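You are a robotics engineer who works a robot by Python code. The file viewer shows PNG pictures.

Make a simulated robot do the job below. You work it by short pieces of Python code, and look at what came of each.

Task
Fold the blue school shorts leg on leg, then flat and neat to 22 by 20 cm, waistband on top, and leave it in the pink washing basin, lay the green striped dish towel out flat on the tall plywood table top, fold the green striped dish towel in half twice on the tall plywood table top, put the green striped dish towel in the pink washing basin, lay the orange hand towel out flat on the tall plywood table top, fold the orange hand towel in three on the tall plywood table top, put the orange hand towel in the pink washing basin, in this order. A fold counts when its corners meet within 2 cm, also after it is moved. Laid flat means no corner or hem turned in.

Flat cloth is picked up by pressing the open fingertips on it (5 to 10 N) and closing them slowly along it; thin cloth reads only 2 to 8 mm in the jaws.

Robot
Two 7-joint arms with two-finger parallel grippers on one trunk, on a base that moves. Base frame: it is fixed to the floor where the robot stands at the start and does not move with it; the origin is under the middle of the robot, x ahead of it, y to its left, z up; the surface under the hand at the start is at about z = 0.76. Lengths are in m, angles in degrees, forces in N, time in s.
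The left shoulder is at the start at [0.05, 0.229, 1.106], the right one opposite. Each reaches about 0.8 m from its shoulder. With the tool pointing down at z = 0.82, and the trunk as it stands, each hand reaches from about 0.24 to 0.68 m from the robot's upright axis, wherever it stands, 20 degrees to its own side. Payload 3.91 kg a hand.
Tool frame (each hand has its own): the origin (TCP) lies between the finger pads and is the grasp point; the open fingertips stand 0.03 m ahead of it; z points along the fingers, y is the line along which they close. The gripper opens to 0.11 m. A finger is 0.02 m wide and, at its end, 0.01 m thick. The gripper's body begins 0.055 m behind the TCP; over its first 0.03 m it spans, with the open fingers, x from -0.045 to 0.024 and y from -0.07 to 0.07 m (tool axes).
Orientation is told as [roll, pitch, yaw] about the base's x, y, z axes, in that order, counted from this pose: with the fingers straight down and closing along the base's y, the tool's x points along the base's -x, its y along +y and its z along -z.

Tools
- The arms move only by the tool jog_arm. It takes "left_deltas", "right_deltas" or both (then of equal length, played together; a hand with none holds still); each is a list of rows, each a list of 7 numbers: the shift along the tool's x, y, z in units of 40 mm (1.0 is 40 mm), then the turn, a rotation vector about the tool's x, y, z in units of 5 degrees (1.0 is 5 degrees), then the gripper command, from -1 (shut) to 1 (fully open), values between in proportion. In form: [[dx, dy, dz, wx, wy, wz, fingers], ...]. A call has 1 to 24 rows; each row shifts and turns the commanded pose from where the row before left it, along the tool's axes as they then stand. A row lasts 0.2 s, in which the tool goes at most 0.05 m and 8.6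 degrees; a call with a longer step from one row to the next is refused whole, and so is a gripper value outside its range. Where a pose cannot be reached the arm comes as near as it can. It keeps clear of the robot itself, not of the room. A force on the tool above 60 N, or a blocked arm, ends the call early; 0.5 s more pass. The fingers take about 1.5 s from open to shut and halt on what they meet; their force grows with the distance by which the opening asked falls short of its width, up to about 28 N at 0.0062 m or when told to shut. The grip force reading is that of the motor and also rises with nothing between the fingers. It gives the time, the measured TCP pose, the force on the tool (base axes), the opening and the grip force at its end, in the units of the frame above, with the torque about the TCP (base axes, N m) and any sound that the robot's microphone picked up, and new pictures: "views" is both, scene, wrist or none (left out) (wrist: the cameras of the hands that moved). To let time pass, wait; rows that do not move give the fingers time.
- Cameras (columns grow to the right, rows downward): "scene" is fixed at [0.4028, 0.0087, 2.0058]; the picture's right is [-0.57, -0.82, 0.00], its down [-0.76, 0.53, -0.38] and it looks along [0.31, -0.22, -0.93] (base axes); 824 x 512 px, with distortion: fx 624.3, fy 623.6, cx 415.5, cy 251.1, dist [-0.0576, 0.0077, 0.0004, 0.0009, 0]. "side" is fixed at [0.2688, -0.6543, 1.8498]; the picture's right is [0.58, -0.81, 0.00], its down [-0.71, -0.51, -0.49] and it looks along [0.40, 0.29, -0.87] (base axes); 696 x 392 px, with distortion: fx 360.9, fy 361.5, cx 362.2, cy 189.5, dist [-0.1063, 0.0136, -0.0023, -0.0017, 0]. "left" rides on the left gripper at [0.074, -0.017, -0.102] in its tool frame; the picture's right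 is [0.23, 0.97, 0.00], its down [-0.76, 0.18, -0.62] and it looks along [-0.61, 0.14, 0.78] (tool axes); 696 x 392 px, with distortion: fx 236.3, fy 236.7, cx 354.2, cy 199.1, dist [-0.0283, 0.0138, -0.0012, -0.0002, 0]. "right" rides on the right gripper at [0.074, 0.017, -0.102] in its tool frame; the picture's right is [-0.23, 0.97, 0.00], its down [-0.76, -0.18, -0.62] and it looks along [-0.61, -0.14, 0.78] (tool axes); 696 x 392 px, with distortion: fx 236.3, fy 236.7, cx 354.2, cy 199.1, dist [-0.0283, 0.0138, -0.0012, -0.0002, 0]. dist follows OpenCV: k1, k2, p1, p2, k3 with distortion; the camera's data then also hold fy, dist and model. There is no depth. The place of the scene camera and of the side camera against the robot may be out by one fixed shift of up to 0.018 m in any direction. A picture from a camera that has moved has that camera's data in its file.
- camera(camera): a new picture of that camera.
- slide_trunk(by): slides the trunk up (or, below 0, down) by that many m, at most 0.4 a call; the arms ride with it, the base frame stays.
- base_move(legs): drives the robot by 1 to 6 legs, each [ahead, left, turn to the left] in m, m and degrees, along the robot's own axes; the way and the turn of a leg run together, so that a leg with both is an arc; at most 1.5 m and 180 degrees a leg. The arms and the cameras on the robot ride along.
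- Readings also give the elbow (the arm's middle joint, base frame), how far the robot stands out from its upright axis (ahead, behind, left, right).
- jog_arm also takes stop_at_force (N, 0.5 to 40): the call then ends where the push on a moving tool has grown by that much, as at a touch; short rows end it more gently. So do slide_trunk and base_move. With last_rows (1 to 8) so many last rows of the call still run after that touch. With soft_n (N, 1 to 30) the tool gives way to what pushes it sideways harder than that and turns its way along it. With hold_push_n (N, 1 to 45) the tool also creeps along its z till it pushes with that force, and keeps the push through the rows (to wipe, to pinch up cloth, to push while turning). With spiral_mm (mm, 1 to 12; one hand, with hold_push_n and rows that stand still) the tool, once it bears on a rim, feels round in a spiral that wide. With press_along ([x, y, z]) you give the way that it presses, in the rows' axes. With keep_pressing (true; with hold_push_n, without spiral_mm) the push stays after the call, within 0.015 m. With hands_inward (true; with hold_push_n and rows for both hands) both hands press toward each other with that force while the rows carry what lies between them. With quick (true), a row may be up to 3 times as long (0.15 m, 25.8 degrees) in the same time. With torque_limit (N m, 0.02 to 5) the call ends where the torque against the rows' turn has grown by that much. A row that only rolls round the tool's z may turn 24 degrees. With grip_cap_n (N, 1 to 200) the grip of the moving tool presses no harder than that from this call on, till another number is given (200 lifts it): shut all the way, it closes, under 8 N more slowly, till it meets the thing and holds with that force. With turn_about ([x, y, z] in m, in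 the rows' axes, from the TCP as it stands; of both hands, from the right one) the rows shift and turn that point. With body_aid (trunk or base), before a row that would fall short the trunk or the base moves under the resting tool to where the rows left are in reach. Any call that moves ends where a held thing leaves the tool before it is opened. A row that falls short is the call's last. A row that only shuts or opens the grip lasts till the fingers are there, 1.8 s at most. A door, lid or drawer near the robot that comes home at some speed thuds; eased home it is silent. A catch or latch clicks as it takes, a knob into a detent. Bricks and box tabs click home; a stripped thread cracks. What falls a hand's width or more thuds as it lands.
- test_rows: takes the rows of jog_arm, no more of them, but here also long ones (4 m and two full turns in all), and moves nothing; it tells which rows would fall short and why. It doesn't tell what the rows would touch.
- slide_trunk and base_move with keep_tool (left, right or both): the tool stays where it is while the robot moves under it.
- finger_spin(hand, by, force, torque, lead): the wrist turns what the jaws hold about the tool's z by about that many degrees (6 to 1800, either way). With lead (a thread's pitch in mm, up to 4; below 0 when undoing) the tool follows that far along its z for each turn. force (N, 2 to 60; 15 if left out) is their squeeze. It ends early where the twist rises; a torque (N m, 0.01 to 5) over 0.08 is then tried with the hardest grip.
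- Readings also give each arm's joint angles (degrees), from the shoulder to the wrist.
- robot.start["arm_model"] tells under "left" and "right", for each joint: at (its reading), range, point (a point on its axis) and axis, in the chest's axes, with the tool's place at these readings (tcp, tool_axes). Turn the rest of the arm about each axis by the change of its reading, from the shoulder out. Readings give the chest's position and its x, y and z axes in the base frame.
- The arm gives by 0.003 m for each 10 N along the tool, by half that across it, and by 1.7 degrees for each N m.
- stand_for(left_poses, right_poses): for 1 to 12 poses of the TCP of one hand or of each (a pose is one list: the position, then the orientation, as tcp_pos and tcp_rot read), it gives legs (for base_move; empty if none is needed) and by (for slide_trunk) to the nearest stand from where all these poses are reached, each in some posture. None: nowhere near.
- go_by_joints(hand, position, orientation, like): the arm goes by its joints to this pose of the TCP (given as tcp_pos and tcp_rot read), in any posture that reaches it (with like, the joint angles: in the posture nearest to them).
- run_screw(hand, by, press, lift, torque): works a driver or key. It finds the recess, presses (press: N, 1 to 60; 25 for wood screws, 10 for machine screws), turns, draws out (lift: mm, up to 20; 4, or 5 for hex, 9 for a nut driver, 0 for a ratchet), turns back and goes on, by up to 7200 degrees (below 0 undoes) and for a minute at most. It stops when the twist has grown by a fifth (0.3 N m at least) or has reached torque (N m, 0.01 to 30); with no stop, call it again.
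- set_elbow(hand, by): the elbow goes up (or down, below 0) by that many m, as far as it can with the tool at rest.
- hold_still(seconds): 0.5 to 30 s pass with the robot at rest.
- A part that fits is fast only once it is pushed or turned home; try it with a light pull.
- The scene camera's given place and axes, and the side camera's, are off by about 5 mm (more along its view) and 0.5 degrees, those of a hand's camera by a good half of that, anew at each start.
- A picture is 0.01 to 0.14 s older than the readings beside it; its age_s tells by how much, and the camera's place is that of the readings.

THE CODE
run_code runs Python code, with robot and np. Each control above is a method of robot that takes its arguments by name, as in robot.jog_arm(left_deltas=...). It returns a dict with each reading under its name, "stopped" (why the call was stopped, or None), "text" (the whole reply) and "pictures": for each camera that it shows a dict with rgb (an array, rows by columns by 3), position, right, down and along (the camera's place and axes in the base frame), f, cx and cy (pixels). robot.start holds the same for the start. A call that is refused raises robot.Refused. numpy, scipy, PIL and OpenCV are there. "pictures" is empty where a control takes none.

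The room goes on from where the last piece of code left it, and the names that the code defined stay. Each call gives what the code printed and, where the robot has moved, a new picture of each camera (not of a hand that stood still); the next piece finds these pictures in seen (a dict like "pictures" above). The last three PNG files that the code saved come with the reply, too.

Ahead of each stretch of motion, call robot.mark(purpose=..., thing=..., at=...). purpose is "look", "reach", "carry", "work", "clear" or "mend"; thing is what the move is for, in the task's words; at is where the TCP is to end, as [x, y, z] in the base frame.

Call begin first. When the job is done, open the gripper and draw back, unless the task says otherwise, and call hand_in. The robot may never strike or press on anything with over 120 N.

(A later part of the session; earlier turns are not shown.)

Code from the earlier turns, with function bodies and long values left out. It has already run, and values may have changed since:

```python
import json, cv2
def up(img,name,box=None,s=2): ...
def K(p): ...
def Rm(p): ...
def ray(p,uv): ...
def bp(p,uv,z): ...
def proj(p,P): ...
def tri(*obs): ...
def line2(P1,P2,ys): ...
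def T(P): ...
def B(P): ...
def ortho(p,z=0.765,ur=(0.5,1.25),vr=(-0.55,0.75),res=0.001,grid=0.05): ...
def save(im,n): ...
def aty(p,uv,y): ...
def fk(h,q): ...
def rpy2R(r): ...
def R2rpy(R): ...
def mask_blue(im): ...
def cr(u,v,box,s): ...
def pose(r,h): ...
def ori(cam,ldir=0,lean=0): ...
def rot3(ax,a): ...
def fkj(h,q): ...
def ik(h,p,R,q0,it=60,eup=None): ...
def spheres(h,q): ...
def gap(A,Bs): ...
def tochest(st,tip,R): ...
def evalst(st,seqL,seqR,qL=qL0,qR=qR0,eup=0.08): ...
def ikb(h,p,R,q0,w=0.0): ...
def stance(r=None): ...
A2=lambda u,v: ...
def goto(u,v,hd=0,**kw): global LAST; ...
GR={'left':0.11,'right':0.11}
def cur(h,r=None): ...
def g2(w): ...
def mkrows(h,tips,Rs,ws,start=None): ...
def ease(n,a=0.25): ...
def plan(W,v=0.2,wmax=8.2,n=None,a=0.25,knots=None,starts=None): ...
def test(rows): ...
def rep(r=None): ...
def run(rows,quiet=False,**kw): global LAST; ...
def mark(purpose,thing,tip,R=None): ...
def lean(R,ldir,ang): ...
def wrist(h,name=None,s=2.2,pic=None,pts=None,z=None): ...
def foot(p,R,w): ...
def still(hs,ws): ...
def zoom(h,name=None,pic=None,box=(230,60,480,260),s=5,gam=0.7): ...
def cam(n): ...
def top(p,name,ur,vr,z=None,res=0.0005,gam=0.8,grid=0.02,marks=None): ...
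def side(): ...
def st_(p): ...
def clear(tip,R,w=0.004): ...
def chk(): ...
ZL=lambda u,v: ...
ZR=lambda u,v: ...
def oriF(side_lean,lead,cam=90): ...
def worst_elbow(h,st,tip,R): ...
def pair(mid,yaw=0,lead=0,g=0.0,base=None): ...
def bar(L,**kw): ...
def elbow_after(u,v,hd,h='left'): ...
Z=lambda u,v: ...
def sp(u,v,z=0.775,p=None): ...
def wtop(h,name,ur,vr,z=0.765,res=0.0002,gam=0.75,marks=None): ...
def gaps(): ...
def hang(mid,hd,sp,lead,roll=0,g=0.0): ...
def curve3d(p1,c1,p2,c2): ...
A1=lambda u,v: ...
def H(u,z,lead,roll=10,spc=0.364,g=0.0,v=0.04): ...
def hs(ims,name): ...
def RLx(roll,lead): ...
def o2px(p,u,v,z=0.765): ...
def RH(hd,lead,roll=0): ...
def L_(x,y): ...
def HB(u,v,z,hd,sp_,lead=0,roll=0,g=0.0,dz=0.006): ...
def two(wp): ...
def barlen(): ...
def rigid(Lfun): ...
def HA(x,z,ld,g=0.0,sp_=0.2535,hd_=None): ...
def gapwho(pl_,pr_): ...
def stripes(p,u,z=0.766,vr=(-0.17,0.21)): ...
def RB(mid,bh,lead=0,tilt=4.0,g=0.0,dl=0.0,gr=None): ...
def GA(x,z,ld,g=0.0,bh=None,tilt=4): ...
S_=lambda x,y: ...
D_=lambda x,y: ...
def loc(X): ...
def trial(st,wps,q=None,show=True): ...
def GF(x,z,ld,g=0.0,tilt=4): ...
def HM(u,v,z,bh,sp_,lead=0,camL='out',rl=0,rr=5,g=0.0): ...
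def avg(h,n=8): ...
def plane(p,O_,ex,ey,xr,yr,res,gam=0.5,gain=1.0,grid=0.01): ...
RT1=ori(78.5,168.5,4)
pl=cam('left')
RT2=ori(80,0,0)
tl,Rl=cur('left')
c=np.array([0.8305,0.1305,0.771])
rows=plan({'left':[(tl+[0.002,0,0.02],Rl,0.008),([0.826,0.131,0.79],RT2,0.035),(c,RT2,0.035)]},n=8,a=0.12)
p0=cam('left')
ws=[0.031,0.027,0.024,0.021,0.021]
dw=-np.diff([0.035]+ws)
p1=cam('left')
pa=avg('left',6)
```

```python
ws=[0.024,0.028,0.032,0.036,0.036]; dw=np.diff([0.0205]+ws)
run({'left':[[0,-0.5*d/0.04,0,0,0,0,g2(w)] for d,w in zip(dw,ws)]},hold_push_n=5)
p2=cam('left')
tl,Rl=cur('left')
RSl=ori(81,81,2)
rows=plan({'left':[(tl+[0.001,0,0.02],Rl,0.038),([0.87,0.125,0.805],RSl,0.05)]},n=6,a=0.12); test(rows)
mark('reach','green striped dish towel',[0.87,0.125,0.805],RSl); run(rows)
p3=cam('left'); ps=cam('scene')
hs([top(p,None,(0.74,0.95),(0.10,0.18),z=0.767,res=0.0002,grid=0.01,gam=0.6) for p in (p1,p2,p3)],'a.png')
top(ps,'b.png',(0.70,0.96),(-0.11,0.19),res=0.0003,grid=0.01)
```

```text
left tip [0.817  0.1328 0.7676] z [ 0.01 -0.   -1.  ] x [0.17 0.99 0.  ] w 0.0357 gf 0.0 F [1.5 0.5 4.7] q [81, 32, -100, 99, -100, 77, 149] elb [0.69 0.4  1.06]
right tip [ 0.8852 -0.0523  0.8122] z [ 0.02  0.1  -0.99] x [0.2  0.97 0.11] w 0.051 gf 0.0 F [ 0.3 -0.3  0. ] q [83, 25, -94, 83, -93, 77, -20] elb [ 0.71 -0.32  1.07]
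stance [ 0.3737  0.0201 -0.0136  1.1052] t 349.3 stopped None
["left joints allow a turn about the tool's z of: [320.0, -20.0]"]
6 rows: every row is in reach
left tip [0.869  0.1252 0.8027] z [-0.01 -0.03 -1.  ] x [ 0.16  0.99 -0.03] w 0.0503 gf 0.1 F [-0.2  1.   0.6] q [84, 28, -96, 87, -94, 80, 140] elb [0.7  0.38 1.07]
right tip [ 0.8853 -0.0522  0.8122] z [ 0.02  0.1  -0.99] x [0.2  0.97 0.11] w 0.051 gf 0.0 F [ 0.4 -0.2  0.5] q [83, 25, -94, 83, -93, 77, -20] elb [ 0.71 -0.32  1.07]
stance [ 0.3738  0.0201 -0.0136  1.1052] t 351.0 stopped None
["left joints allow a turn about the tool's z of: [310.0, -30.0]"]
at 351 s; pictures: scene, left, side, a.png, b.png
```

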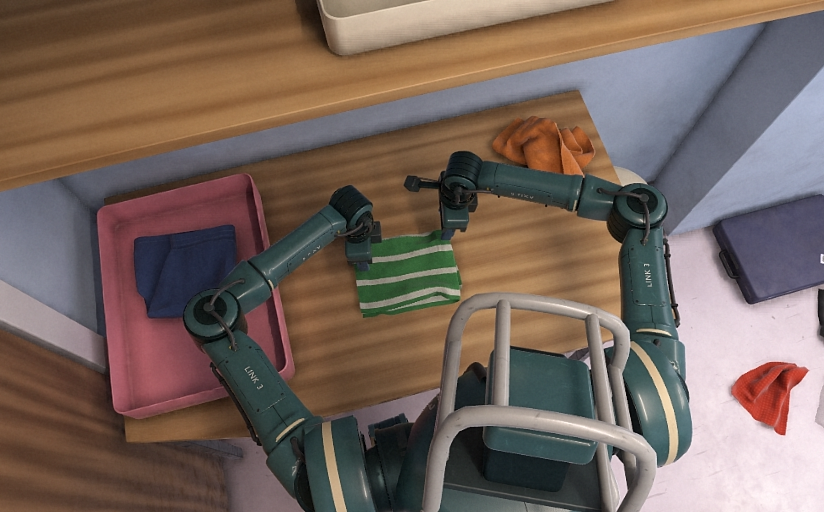

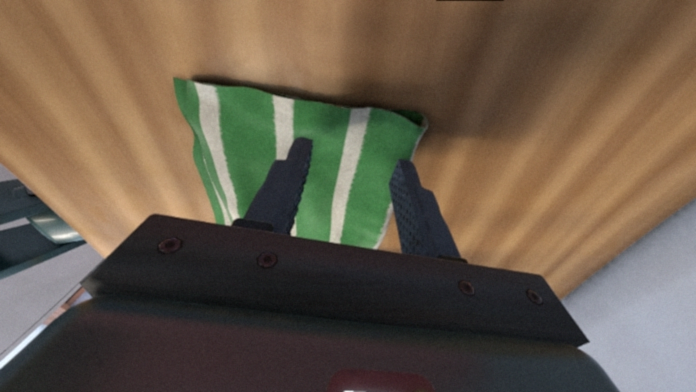

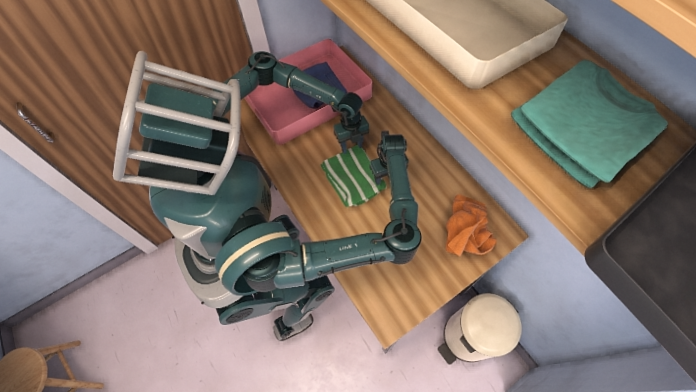

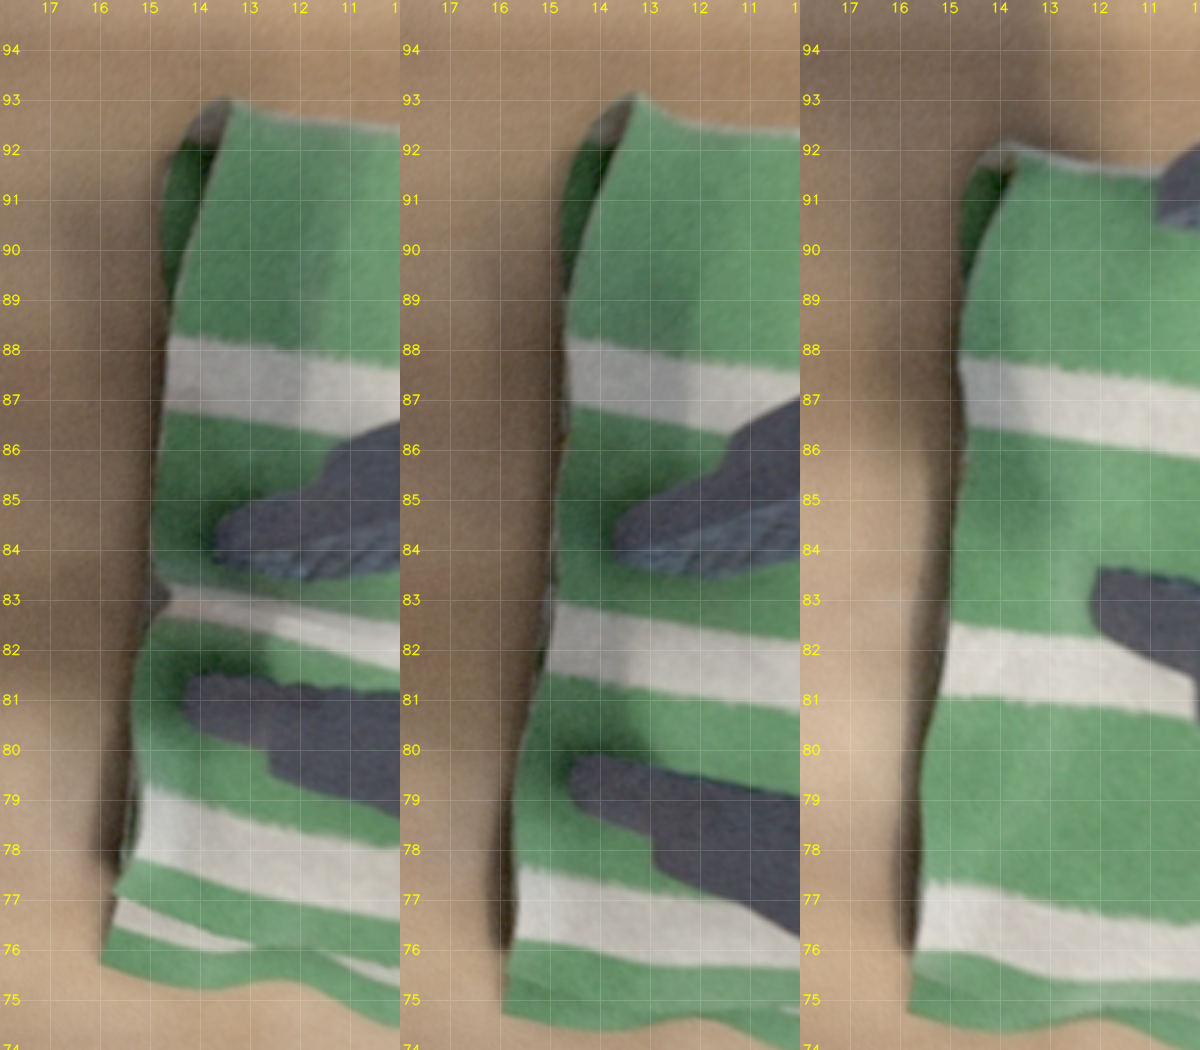

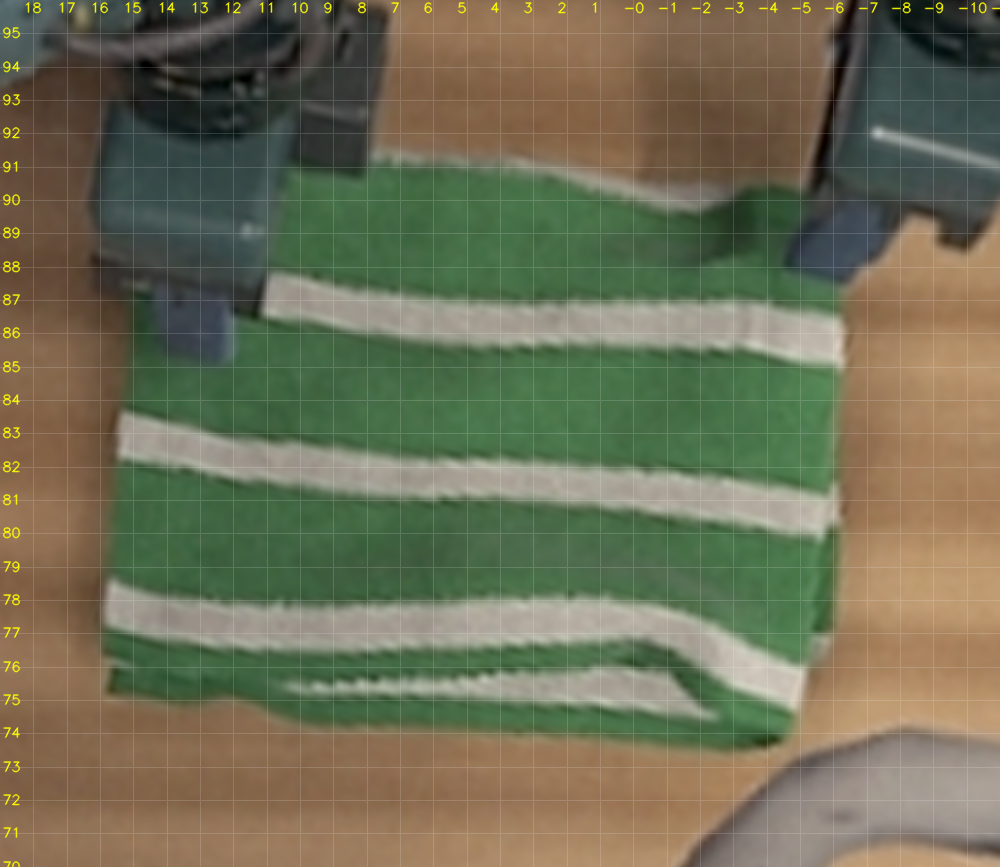

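```python
hS=84
RSl=lean(ori(hS,hS,3),hS-90,4); RSr=lean(ori(hS,hS+180,7),hS-90,4)
W={'left':[([0.9035,0.116,0.798],RSl,0.046)],'right':[([0.884,-0.046,0.795],RSr,0.046)]}
rows=plan(W,v=0.12); r=test(rows); gaps()
if 'every row' in r['text']:
    mark('mend','green striped dish towel',W['left'][-1][0],RSl); run(rows)
    pl=cam('left'); pr=cam('right'); tl,Rl=cur('left'); tr_,Rr_=cur('right')
    a=top(pl,None,(0.84,0.95),(0.07,0.17),z=0.772,res=0.00015,grid=0.01,gam=0.6,marks=foot(np.r_[tl[:2],0.77],Rl,0.046))
    b=top(pr,None,(0.82,0.93),(-0.09,0.01),z=0.768,res=0.00015,grid=0.01,gam=0.6,marks=foot(np.r_[tr_[:2],0.765],Rr_,0.046))
    hs([a,b],'a.png')
```

```text
2 rows: every row is in reach
gap min 0.009 ik err 0.0 end q [ 82.  21. -94.  71. -89.  82. 134.] [ 81.  22. -93.  78. -90.  78. -29.]
left tip [0.9034 0.1163 0.7981] z [-0.07 -0.05 -1.  ] x [ 0.1   0.99 -0.06] w 0.0462 gf 0.1 F [-0.2  0.3  0.4] q [82, 22, -94, 72, -90, 82, 134] elb [0.72 0.34 1.06]
right tip [ 0.8834 -0.0459  0.7947] z [-0.05  0.13 -0.99] x [0.11 0.99 0.12] w 0.0459 gf 0.0 F [ 0.6  0.1 -0.4] q [81, 23, -93, 78, -90, 78, -29] elb [ 0.71 -0.31  1.06]
stance [ 0.3738  0.02   -0.0136  1.1052] t 351.9 stopped None
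["left joints allow a turn about the tool's z of: [300.0, -30.0]", "right joints allow a turn about the tool's z of: [200.0, -140.0]"]
at 352 s; pictures: scene, right, left, side, a.png
```

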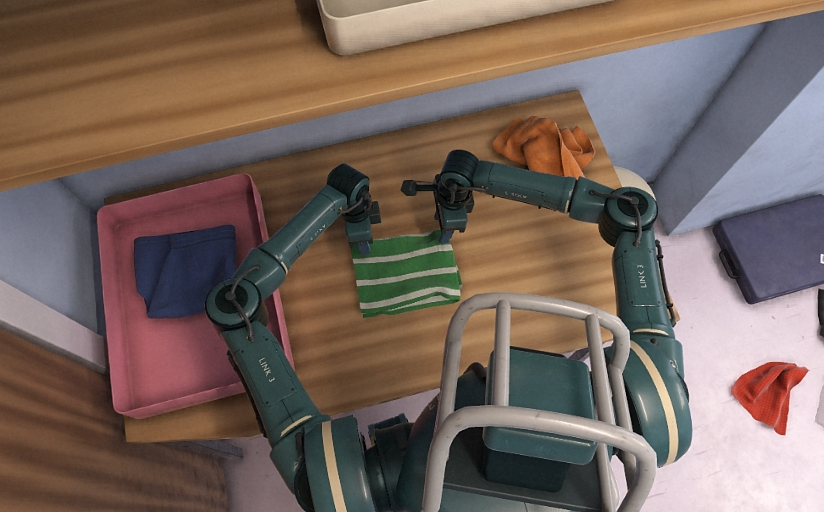

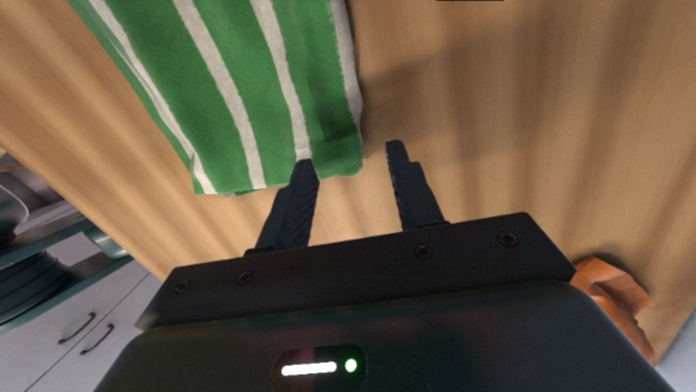

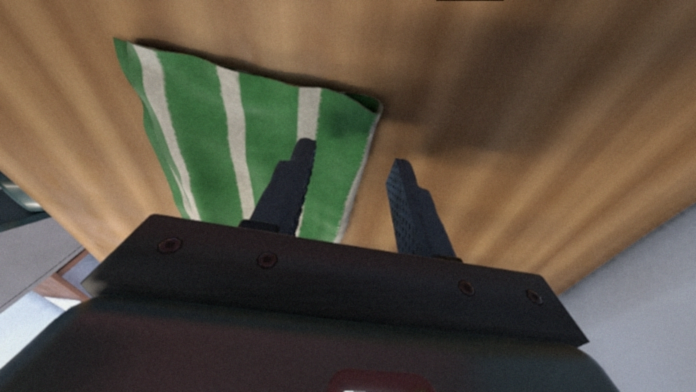

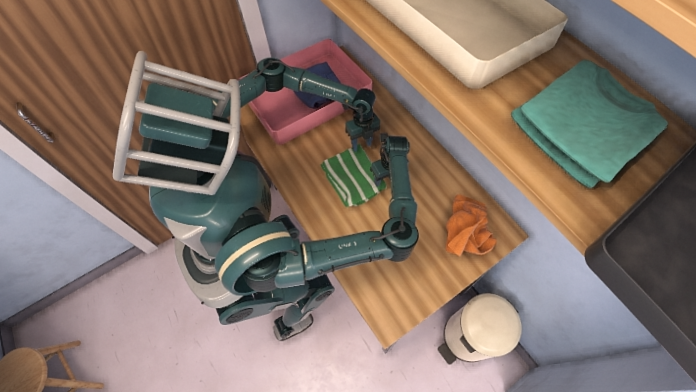

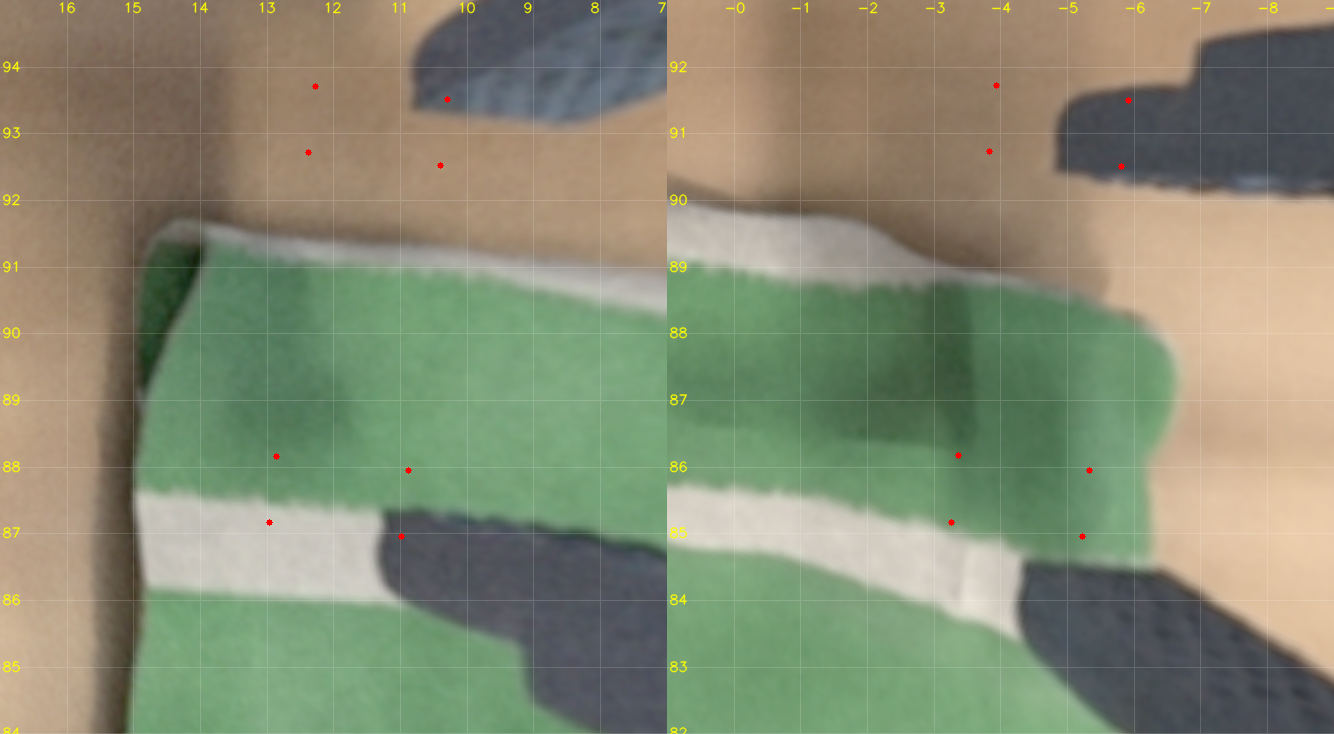

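```python
W={'left':[([0.9000,0.1165,0.7685],RSl,0.046)],'right':[([0.8765,-0.045,0.7625],RSr,0.046)]}
rows=plan(W,n=4,a=0.15); r=test(rows)
mark('mend','green striped dish towel',W['left'][-1][0],RSl); run(rows,quiet=True)
run(still(['left','right'],[0.046]*3),hold_push_n=7)
def closerows(w0,ws,k,hands=('left','right')):
    dw=-np.diff([w0]+list(ws)); return {h:[[0,k*d/0.04,0,0,0,0,g2(w)] for d,w in zip(dw,ws)] for h in hands}
run(closerows(0.046,[0.041,0.036,0.031,0.026,0.021],-0.5),hold_push_n=7)
pl=cam('left'); pr=cam('right')
a=(255*(pl['rgb'][90:210,290:430]/255.)**0.5).astype(np.uint8); b=(255*(pr['rgb'][70:190,280:420]/255.)**0.6).astype(np.uint8)
save(cv2.resize(np.hstack([a,b]),None,fx=5.3,fy=5.3,interpolation=cv2.INTER_CUBIC),'a.png')
```

```text
4 rows: every row is in reach
left tip [0.9001 0.1161 0.7662] z [-0.07 -0.04 -1.  ] x [ 0.1   0.99 -0.05] w 0.0462 gf 0.1 F [1.2 1.3 6.5] q [80, 21, -96, 70, -92, 79, 134] elb [0.72 0.34 1.05]
right tip [ 0.8768 -0.0447  0.7577] z [-0.06  0.13 -0.99] x [0.11 0.99 0.12] w 0.0459 gf 0.1 F [ 0.3 -2.5  7.2] q [77, 22, -95, 77, -92, 74, -29] elb [ 0.71 -0.31  1.04]
stance [ 0.3727  0.0199 -0.019   1.1053] t 354.0 stopped None
["left joints allow a turn about the tool's z of: [300.0, -30.0]", "right joints allow a turn about the tool's z of: [200.0, -140.0]"]
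left tip [0.8895 0.1166 0.7675] z [-0.08 -0.04 -1.  ] x [ 0.1   0.99 -0.05] w 0.0197 gf 0.5 F [-0.2  1.   2.9] q [80, 22, -96, 74, -92, 79, 136] elb [0.71 0.35 1.05]
right tip [ 0.8654 -0.0419  0.7596] z [-0.06  0.13 -0.99] x [0.11 0.99 0.12] w 0.019 gf 2.0 F [-0.2  0.   2.1] q [77, 23, -95, 80, -93, 74, -27] elb [ 0.71 -0.31  1.04]
stance [ 0.3729  0.02   -0.0136  1.1049] t 355.7 stopped stopped in row 5 (right hand): the held thing left the tool; the commanded pose is now the measured one
["left joints allow a turn about the tool's z of: [300.0, -30.0]", "right joints allow a turn about the tool's z of: [200.0, -140.0]", 'stopped in row 5 (right hand): the held thing left the tool; the commanded pose is now the measured one']
at 356 s; pictures: scene, right, left, side, a.png
```

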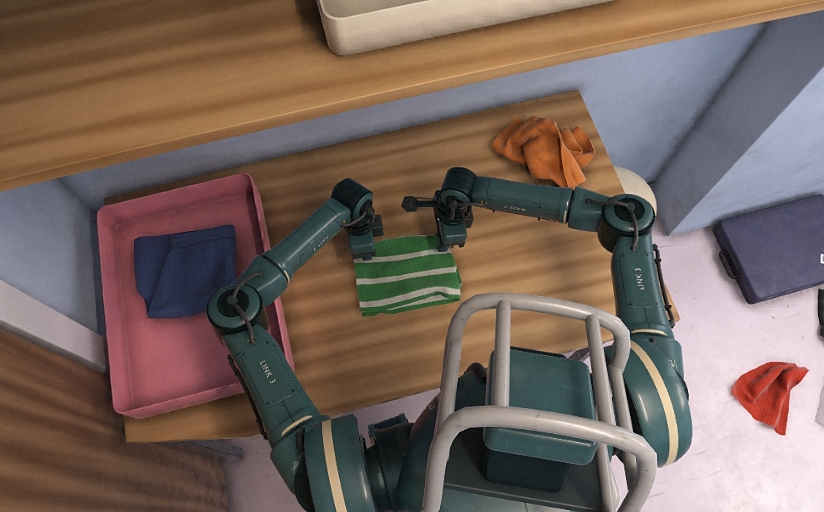

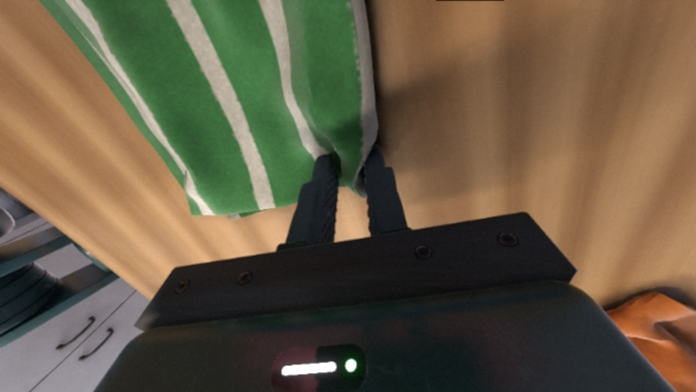

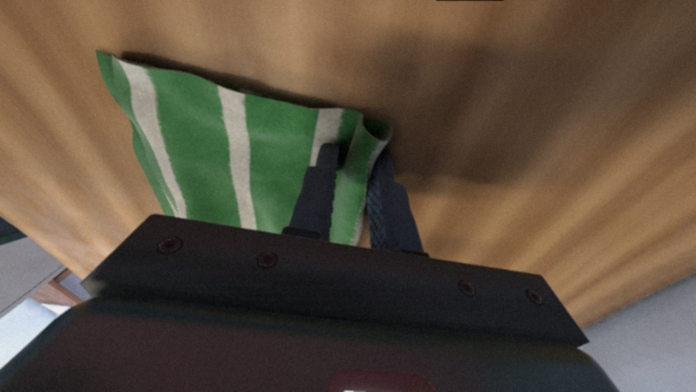

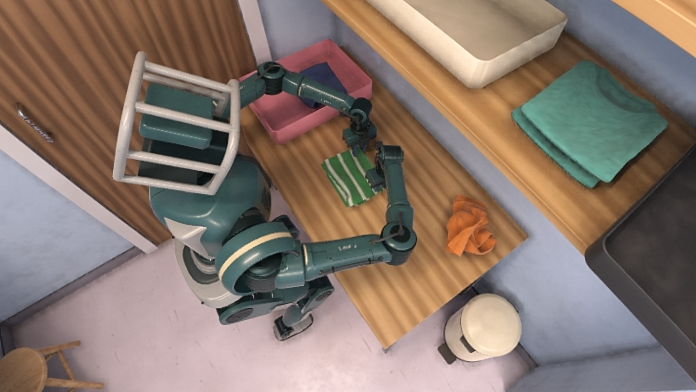

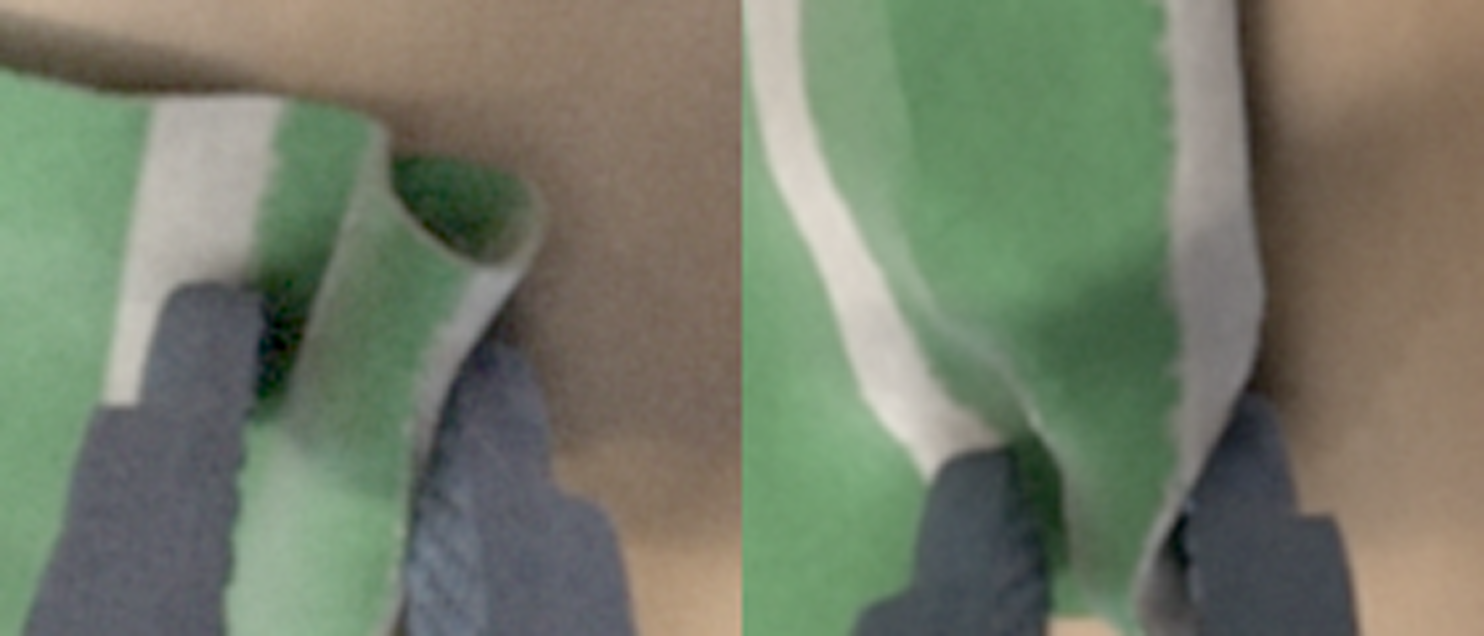

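```python
rows=closerows(0.0195,[0.0195,0.014,0.008,0.0,0.0],-0.4)
run(rows,hold_push_n=6)
tl,Rl=cur('left'); tr_,Rr_=cur('right')
run(plan({'left':[(tl+[0,0,0.004],Rl,0)],'right':[(tr_+[0,0,0.004],Rr_,0)]},n=3,a=0.1))
pl=cam('left'); pr=cam('right')
a=(255*(pl['rgb'][90:210,290:430]/255.)**0.5).astype(np.uint8); b=(255*(pr['rgb'][70:190,280:420]/255.)**0.6).astype(np.uint8)
save(cv2.resize(np.hstack([a,b]),None,fx=5.3,fy=5.3,interpolation=cv2.INTER_CUBIC),'a.png')
```

```text
left tip [0.8836 0.1171 0.7675] z [-0.07 -0.04 -1.  ] x [ 0.1   0.99 -0.05] w 0.0041 gf 16.7 F [1.7 0.1 5.8] q [80, 23, -96, 76, -92, 79, 137] elb [0.71 0.35 1.05]
right tip [ 0.86   -0.0409  0.7582] z [-0.06  0.13 -0.99] x [0.11 0.99 0.13] w 0.0088 gf 8.8 F [1.9 0.3 5.2] q [77, 23, -95, 82, -93, 74, -26] elb [ 0.71 -0.31  1.04]
stance [ 0.3729  0.02   -0.0136  1.105 ] t 357.7 stopped None
["left joints allow a turn about the tool's z of: [300.0, -30.0]", "right joints allow a turn about the tool's z of: [200.0, -140.0]"]
left tip [0.8824 0.1176 0.7696] z [-0.07 -0.04 -1.  ] x [ 0.1   0.99 -0.05] w 0.0037 gf 28.2 F [ 0.  -0.1  1.9] q [80, 23, -96, 76, -92, 79, 137] elb [0.71 0.35 1.05]
right tip [ 0.8588 -0.0405  0.7599] z [-0.06  0.13 -0.99] x [0.11 0.99 0.12] w 0.0078 gf 6.5 F [1.  0.4 0.5] q [77, 23, -95, 82, -93, 74, -26] elb [ 0.71 -0.31  1.04]
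stance [ 0.3736  0.02   -0.0136  1.105 ] t 359.3 stopped None
["left joints allow a turn about the tool's z of: [310.0, -30.0]", "right joints allow a turn about the tool's z of: [200.0, -140.0]"]
at 359 s; pictures: scene, right, left, side, a.png
```

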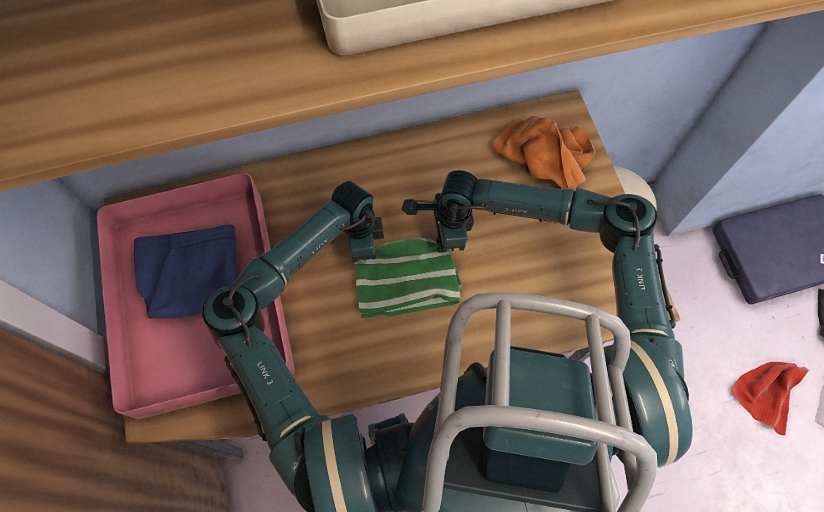

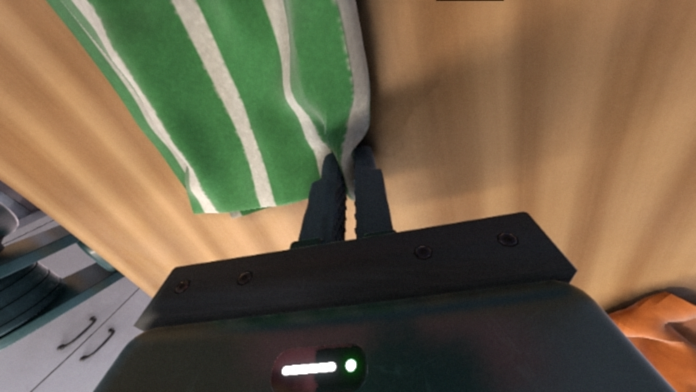

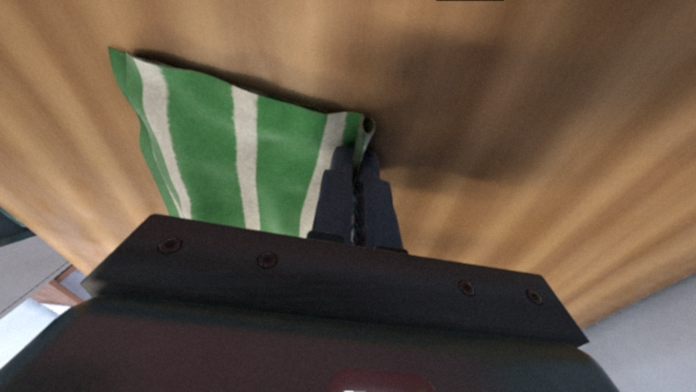

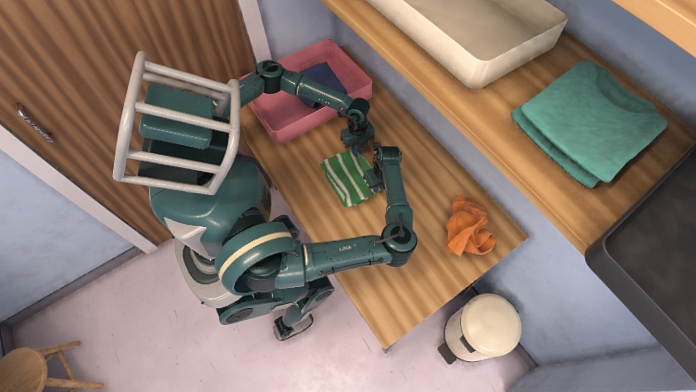

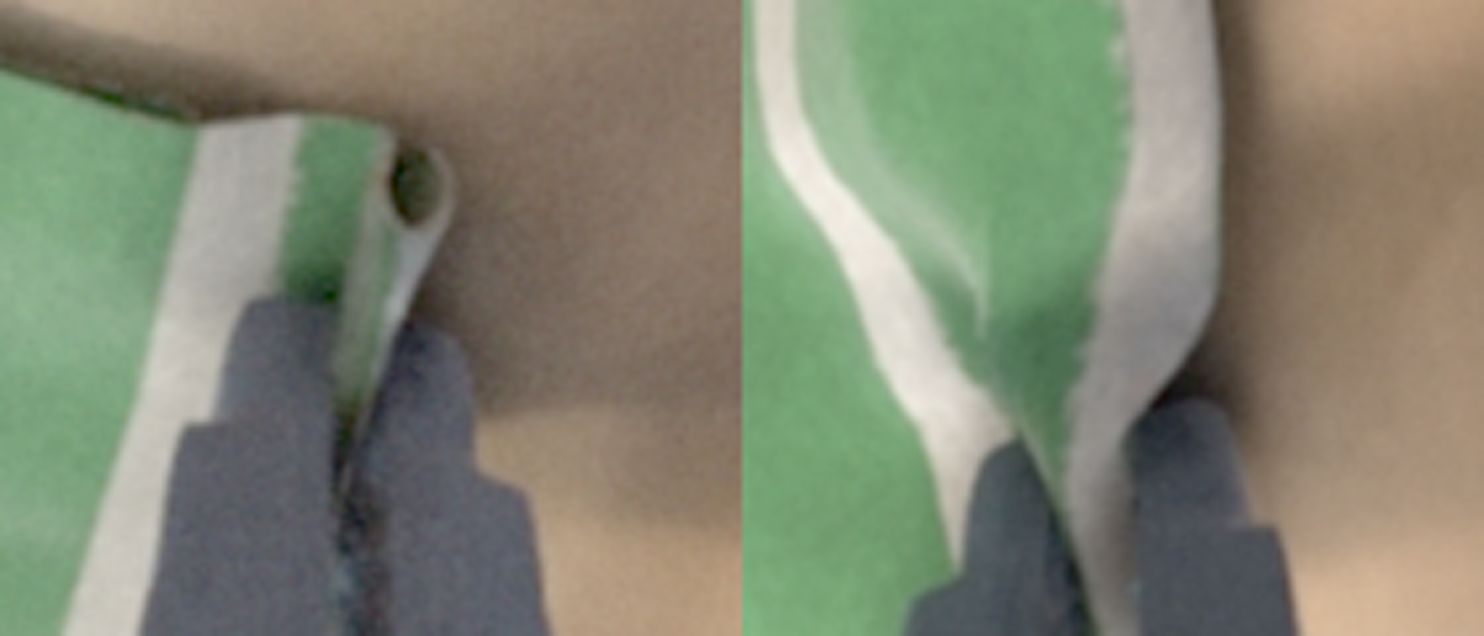

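```python
import inspect, time
rep()
```

```text
left tip [0.8824 0.1176 0.7696] z [-0.07 -0.04 -1.  ] x [ 0.1   0.99 -0.05] w 0.0037 gf 28.2 F [ 0.  -0.1  1.9] q [80, 23, -96, 76, -92, 79, 137] elb [0.71 0.35 1.05]
right tip [ 0.8588 -0.0405  0.7599] z [-0.06  0.13 -0.99] x [0.11 0.99 0.12] w 0.0078 gf 6.5 F [1.  0.4 0.5] q [77, 23, -95, 82, -93, 74, -26] elb [ 0.71 -0.31  1.04]
stance [ 0.3736  0.02   -0.0136  1.105 ] t 359.3 stopped None
["left joints allow a turn about the tool's z of: [310.0, -30.0]", "right joints allow a turn about the tool's z of: [200.0, -140.0]"]
at 359 s; pictures: none, as the robot has not moved
```

```python
sc=cam('scene'); sd=side()
a=top(sc,None,(0.66,1.0),(-0.12,0.2),res=0.0005); b=top(sd,None,(0.66,1.0),(-0.12,0.2),res=0.0005)
hs([a,b],'a.png')
pl=cam('left'); pr=cam('right')
save(np.vstack([pl['rgb'],pr['rgb']]),'b.png'); up(np.vstack([pl['rgb'],pr['rgb']]),'b.png',None,1.6)
save(sc['rgb'],'c.png')
```

```text
at 359 s; pictures: a.png, b.png, c.png
```

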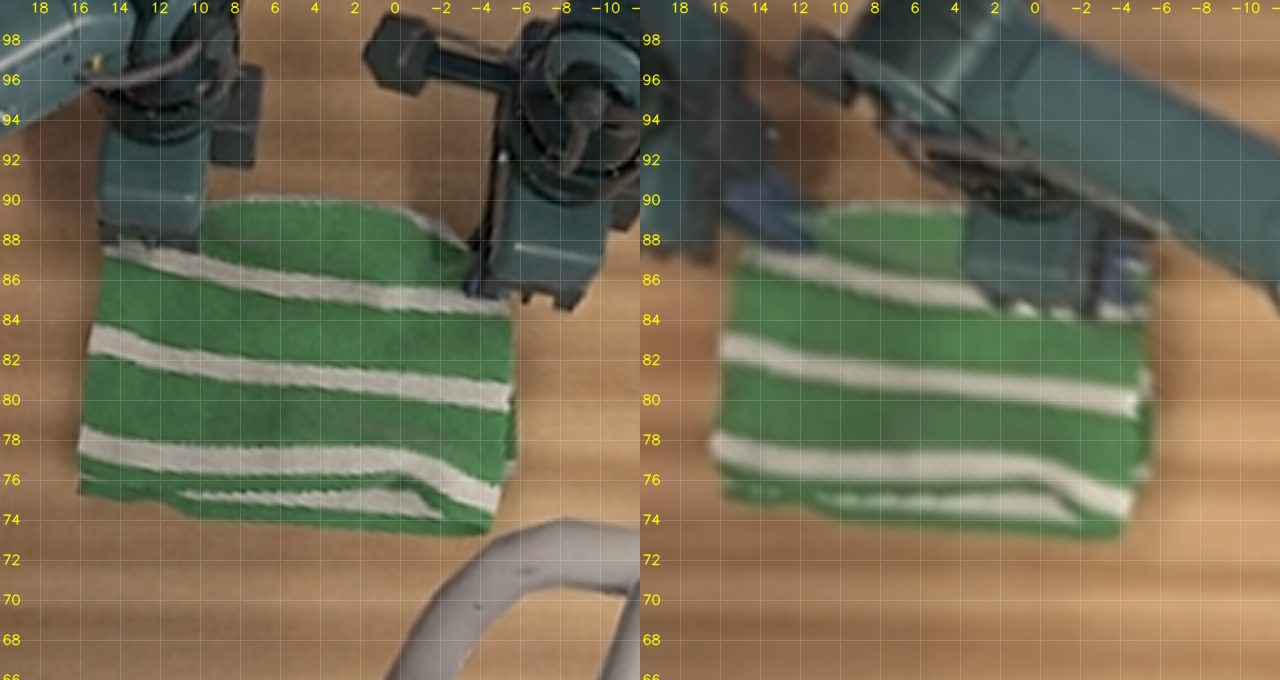

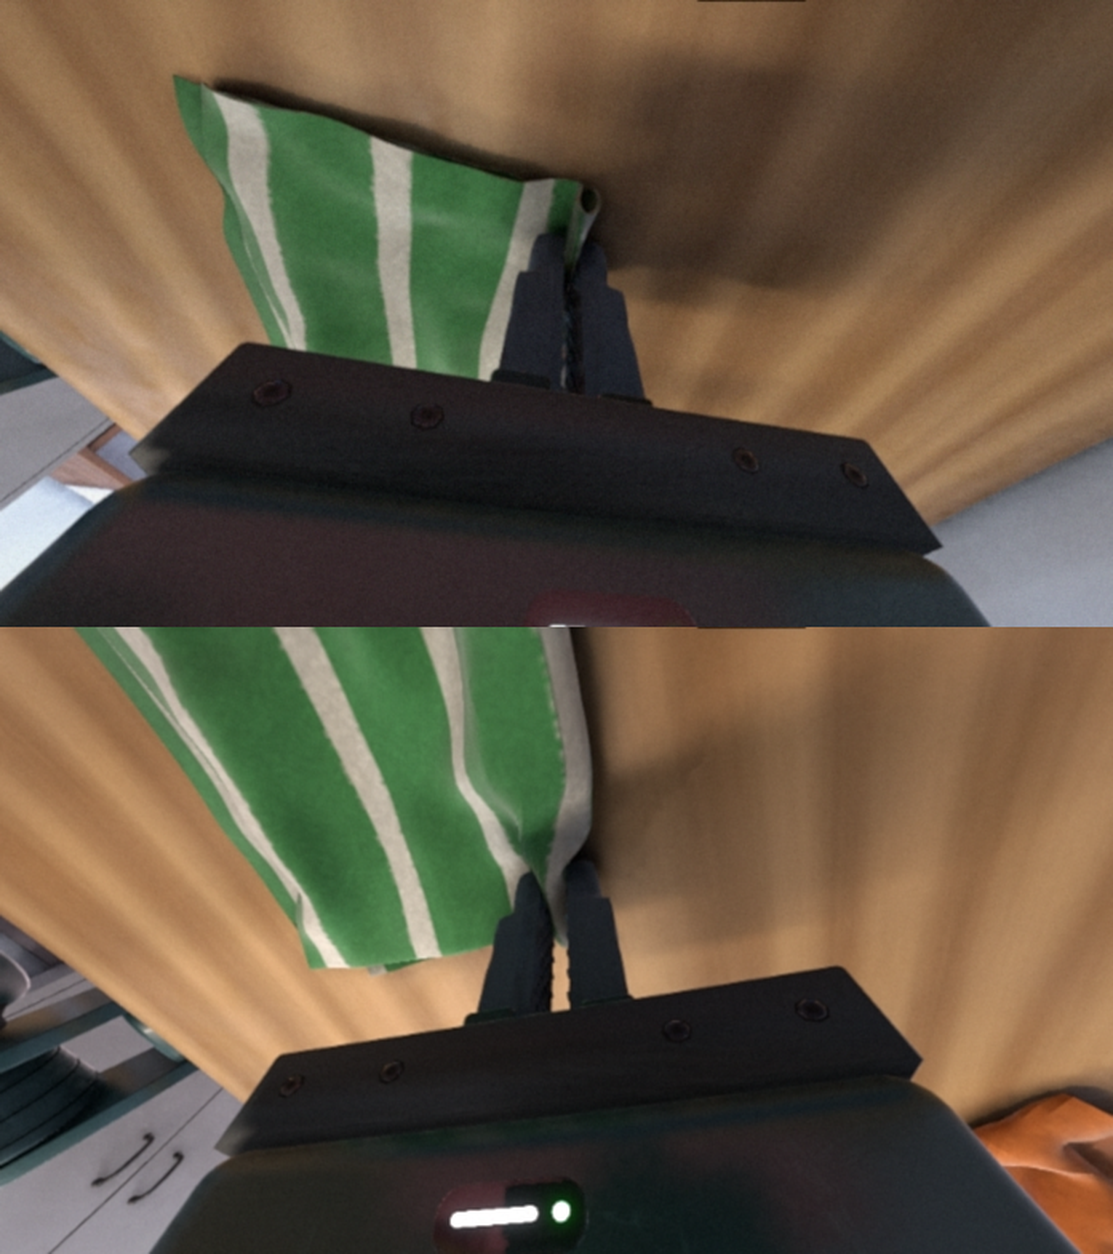

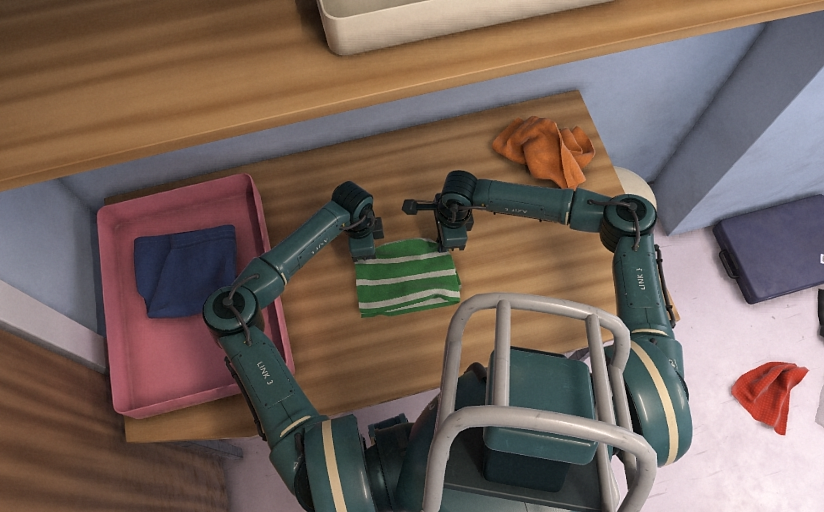

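```python
print(GR)
tl,Rl=cur('left'); tr,Rr=cur('right')
mark('mend','green striped dish towel',tl+[0,0,0.008],Rl)
rows=plan({'left':[(tl+[0,0,0.008],Rl,0.0)],'right':[(tr+[0,0,0.010],Rr,0.0)]},n=3)
r=run(rows)
```

```text
{'left': 0.0, 'right': 0.0}
left tip [0.8819 0.1176 0.7768] z [-0.07 -0.04 -1.  ] x [ 0.1   0.99 -0.05] w 0.0037 gf 27.9 F [-0.1  0.6  0.3] q [80, 24, -95, 77, -92, 80, 138] elb [0.71 0.35 1.06]
right tip [ 0.8586 -0.0403  0.7696] z [-0.06  0.13 -0.99] x [0.11 0.99 0.12] w 0.0071 gf 5.2 F [ 0.4 -0.1 -0.3] q [78, 24, -94, 83, -92, 75, -25] elb [ 0.71 -0.32  1.04]
stance [ 0.3737  0.02   -0.0136  1.105 ] t 360.2 stopped None
["left joints allow a turn about the tool's z of: [310.0, -30.0]", "right joints allow a turn about the tool's z of: [200.0, -140.0]"]
at 360 s; pictures: scene, right, left, side
```

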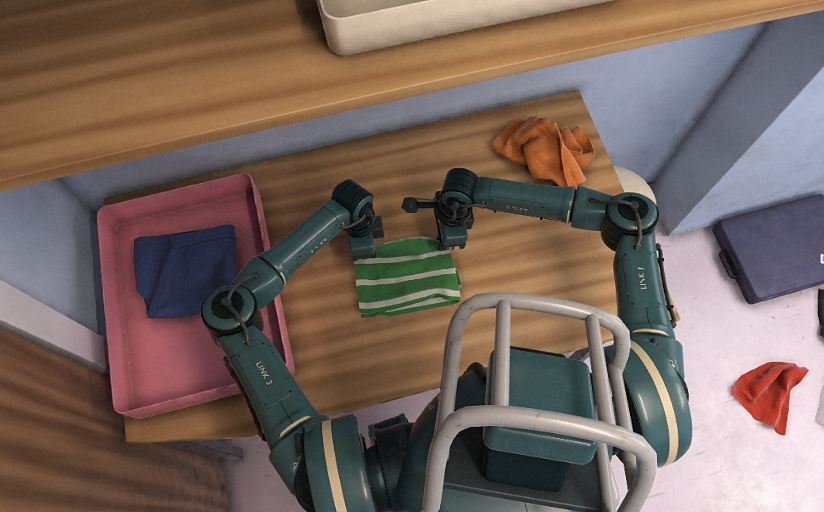

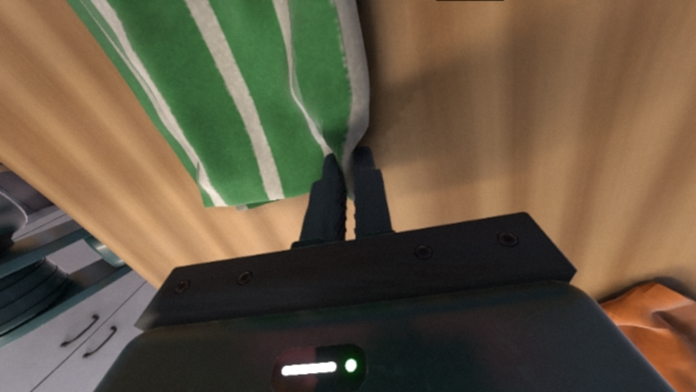

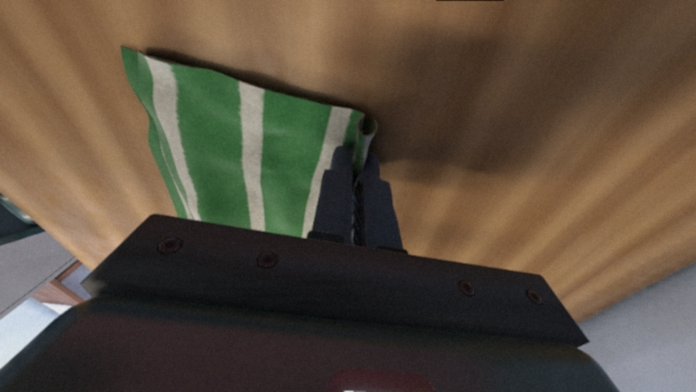

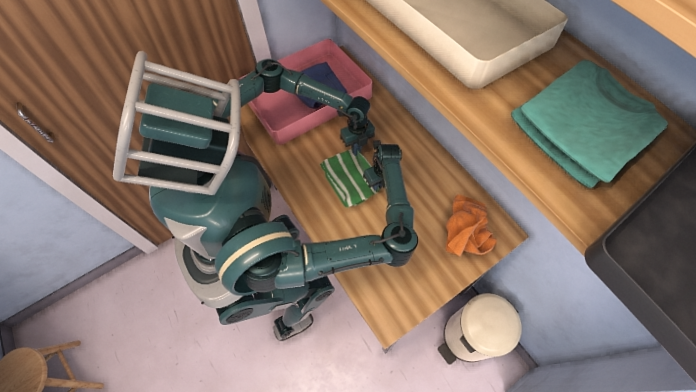

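```python
import linecache,re
keys=sorted([k for k in linecache.cache if re.fullmatch(r'code\d+',k)],key=lambda s:int(s[4:]))
TL0,RL0_=cur('left'); TR0,RR0_=cur('right'); TL0=TL0-[0,0,0.007]; M0=(TL0+TR0)/2; d=TL0-TR0; HD0=np.degrees(np.arctan2(d[1],d[0])); print(M0,HD0,np.linalg.norm(d))
BH=78
def arcp(x,z,ld,u0=1.015,v0=0.015,bh=None):
    bh=bh or BH; f=np.array([np.cos(np.radians(bh+90)),np.sin(np.radians(bh+90)),0])
    return RB(np.array([u0,v0,z])+f*x,bh,ld+4,tilt=0)
lift=[RB([0.895,0.036,0.835],81,6,tilt=0),RB([0.96,0.025,0.915],80,20,tilt=0),arcp(-0.01,0.94,30)]
arc=[arcp(*a) for a in [(-.01,.896,34),(.03,.884,35),(.065,.866,36),(.095,.84,37),(.12,.81,38),(.14,.782,38)]]
q=trial(stance()[0],lift+arc)
rows=plan(two(lift),v=0.13); r=test(rows); gaps(); chk(); barlen();
for w in (lift[-1],arc[-1]): print(w[0][0],w[1][0],w[0][1][:,2].round(2),w[1][1][:,2].round(2))
```

```text
[0.8703 0.0387 0.7697] 81.60531311771099 0.1596025581232819
[0.9  0.04 0.84] err 0.0 0.0 [ 87  25 -93  80 -92  82 138] [ 85  25 -92  86 -93  79 -23] gap 0.006 elb v max 0.36
[0.96 0.03 0.92] err 0.0 0.0 [ 93  23 -90  75 -96  78 135] [ 93  24 -91  83 -99  79 -23] gap 0.006 elb v max 0.35
[1.02 0.01 0.94] err 0.0 0.0 [  94   20  -90   68 -104   67  131] [  95   22  -93   79 -110   73  -22] gap 0.006 elb v max 0.34
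[1.02 0.01 0.9 ] err 0.0 0.0 [  89   22  -92   73 -111   60  137] [  91   23  -96   83 -119   68  -16] gap 0.006 elb v max 0.35
[0.99 0.02 0.89] err 0.0 0.0 [  88   29  -93   86 -117   60  145] [  91   26  -98   93 -124   71   -7] gap 0.006 elb v max 0.38
[0.95 0.03 0.87] err 0.0 0.0 [  86   33  -95   97 -123   61  152] [  89   26  -99  101 -129   74    0] gap 0.006 elb v max 0.4
[0.92 0.03 0.84] err 0.0 0.0 [  83   37  -96  104 -131   60  159] [  86   26 -102  106 -135   76    7] gap 0.006 elb v max 0.42
[0.9  0.04 0.81] err 0.0 0.0 [  79   39  -98  109 -139   60  164] [  82   25 -104  109 -141   77   13] gap 0.006 elb v max 0.43
[0.88 0.04 0.79] err 0.0 0.0 [  75   40  -99  111 -145   59  167] [  79   24 -107  110 -146   78   17] gap 0.006 elb v max 0.44
11 rows: every row is in reach
gap min 0.006 ik err 0.0 end q [  93.   20.  -90.   68. -104.   67.  131.] [  95.   22.  -93.   79. -110.   73.  -22.]
left body over table 0.105 to basin 0.109 top 1.195
right body over table 0.093 to basin 0.281 top 1.188
bar 0.1597 0.1598
[1.0413 0.091  0.9471] [ 1.0082 -0.0651  0.9399] [ 0.48 -0.15 -0.86] [ 0.5   0.02 -0.87]
[0.8946 0.1222 0.7891] [ 0.8615 -0.034   0.7819] [ 0.59 -0.18 -0.79] [ 0.61 -0.01 -0.79]
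at 360 s; pictures: scene, side
```

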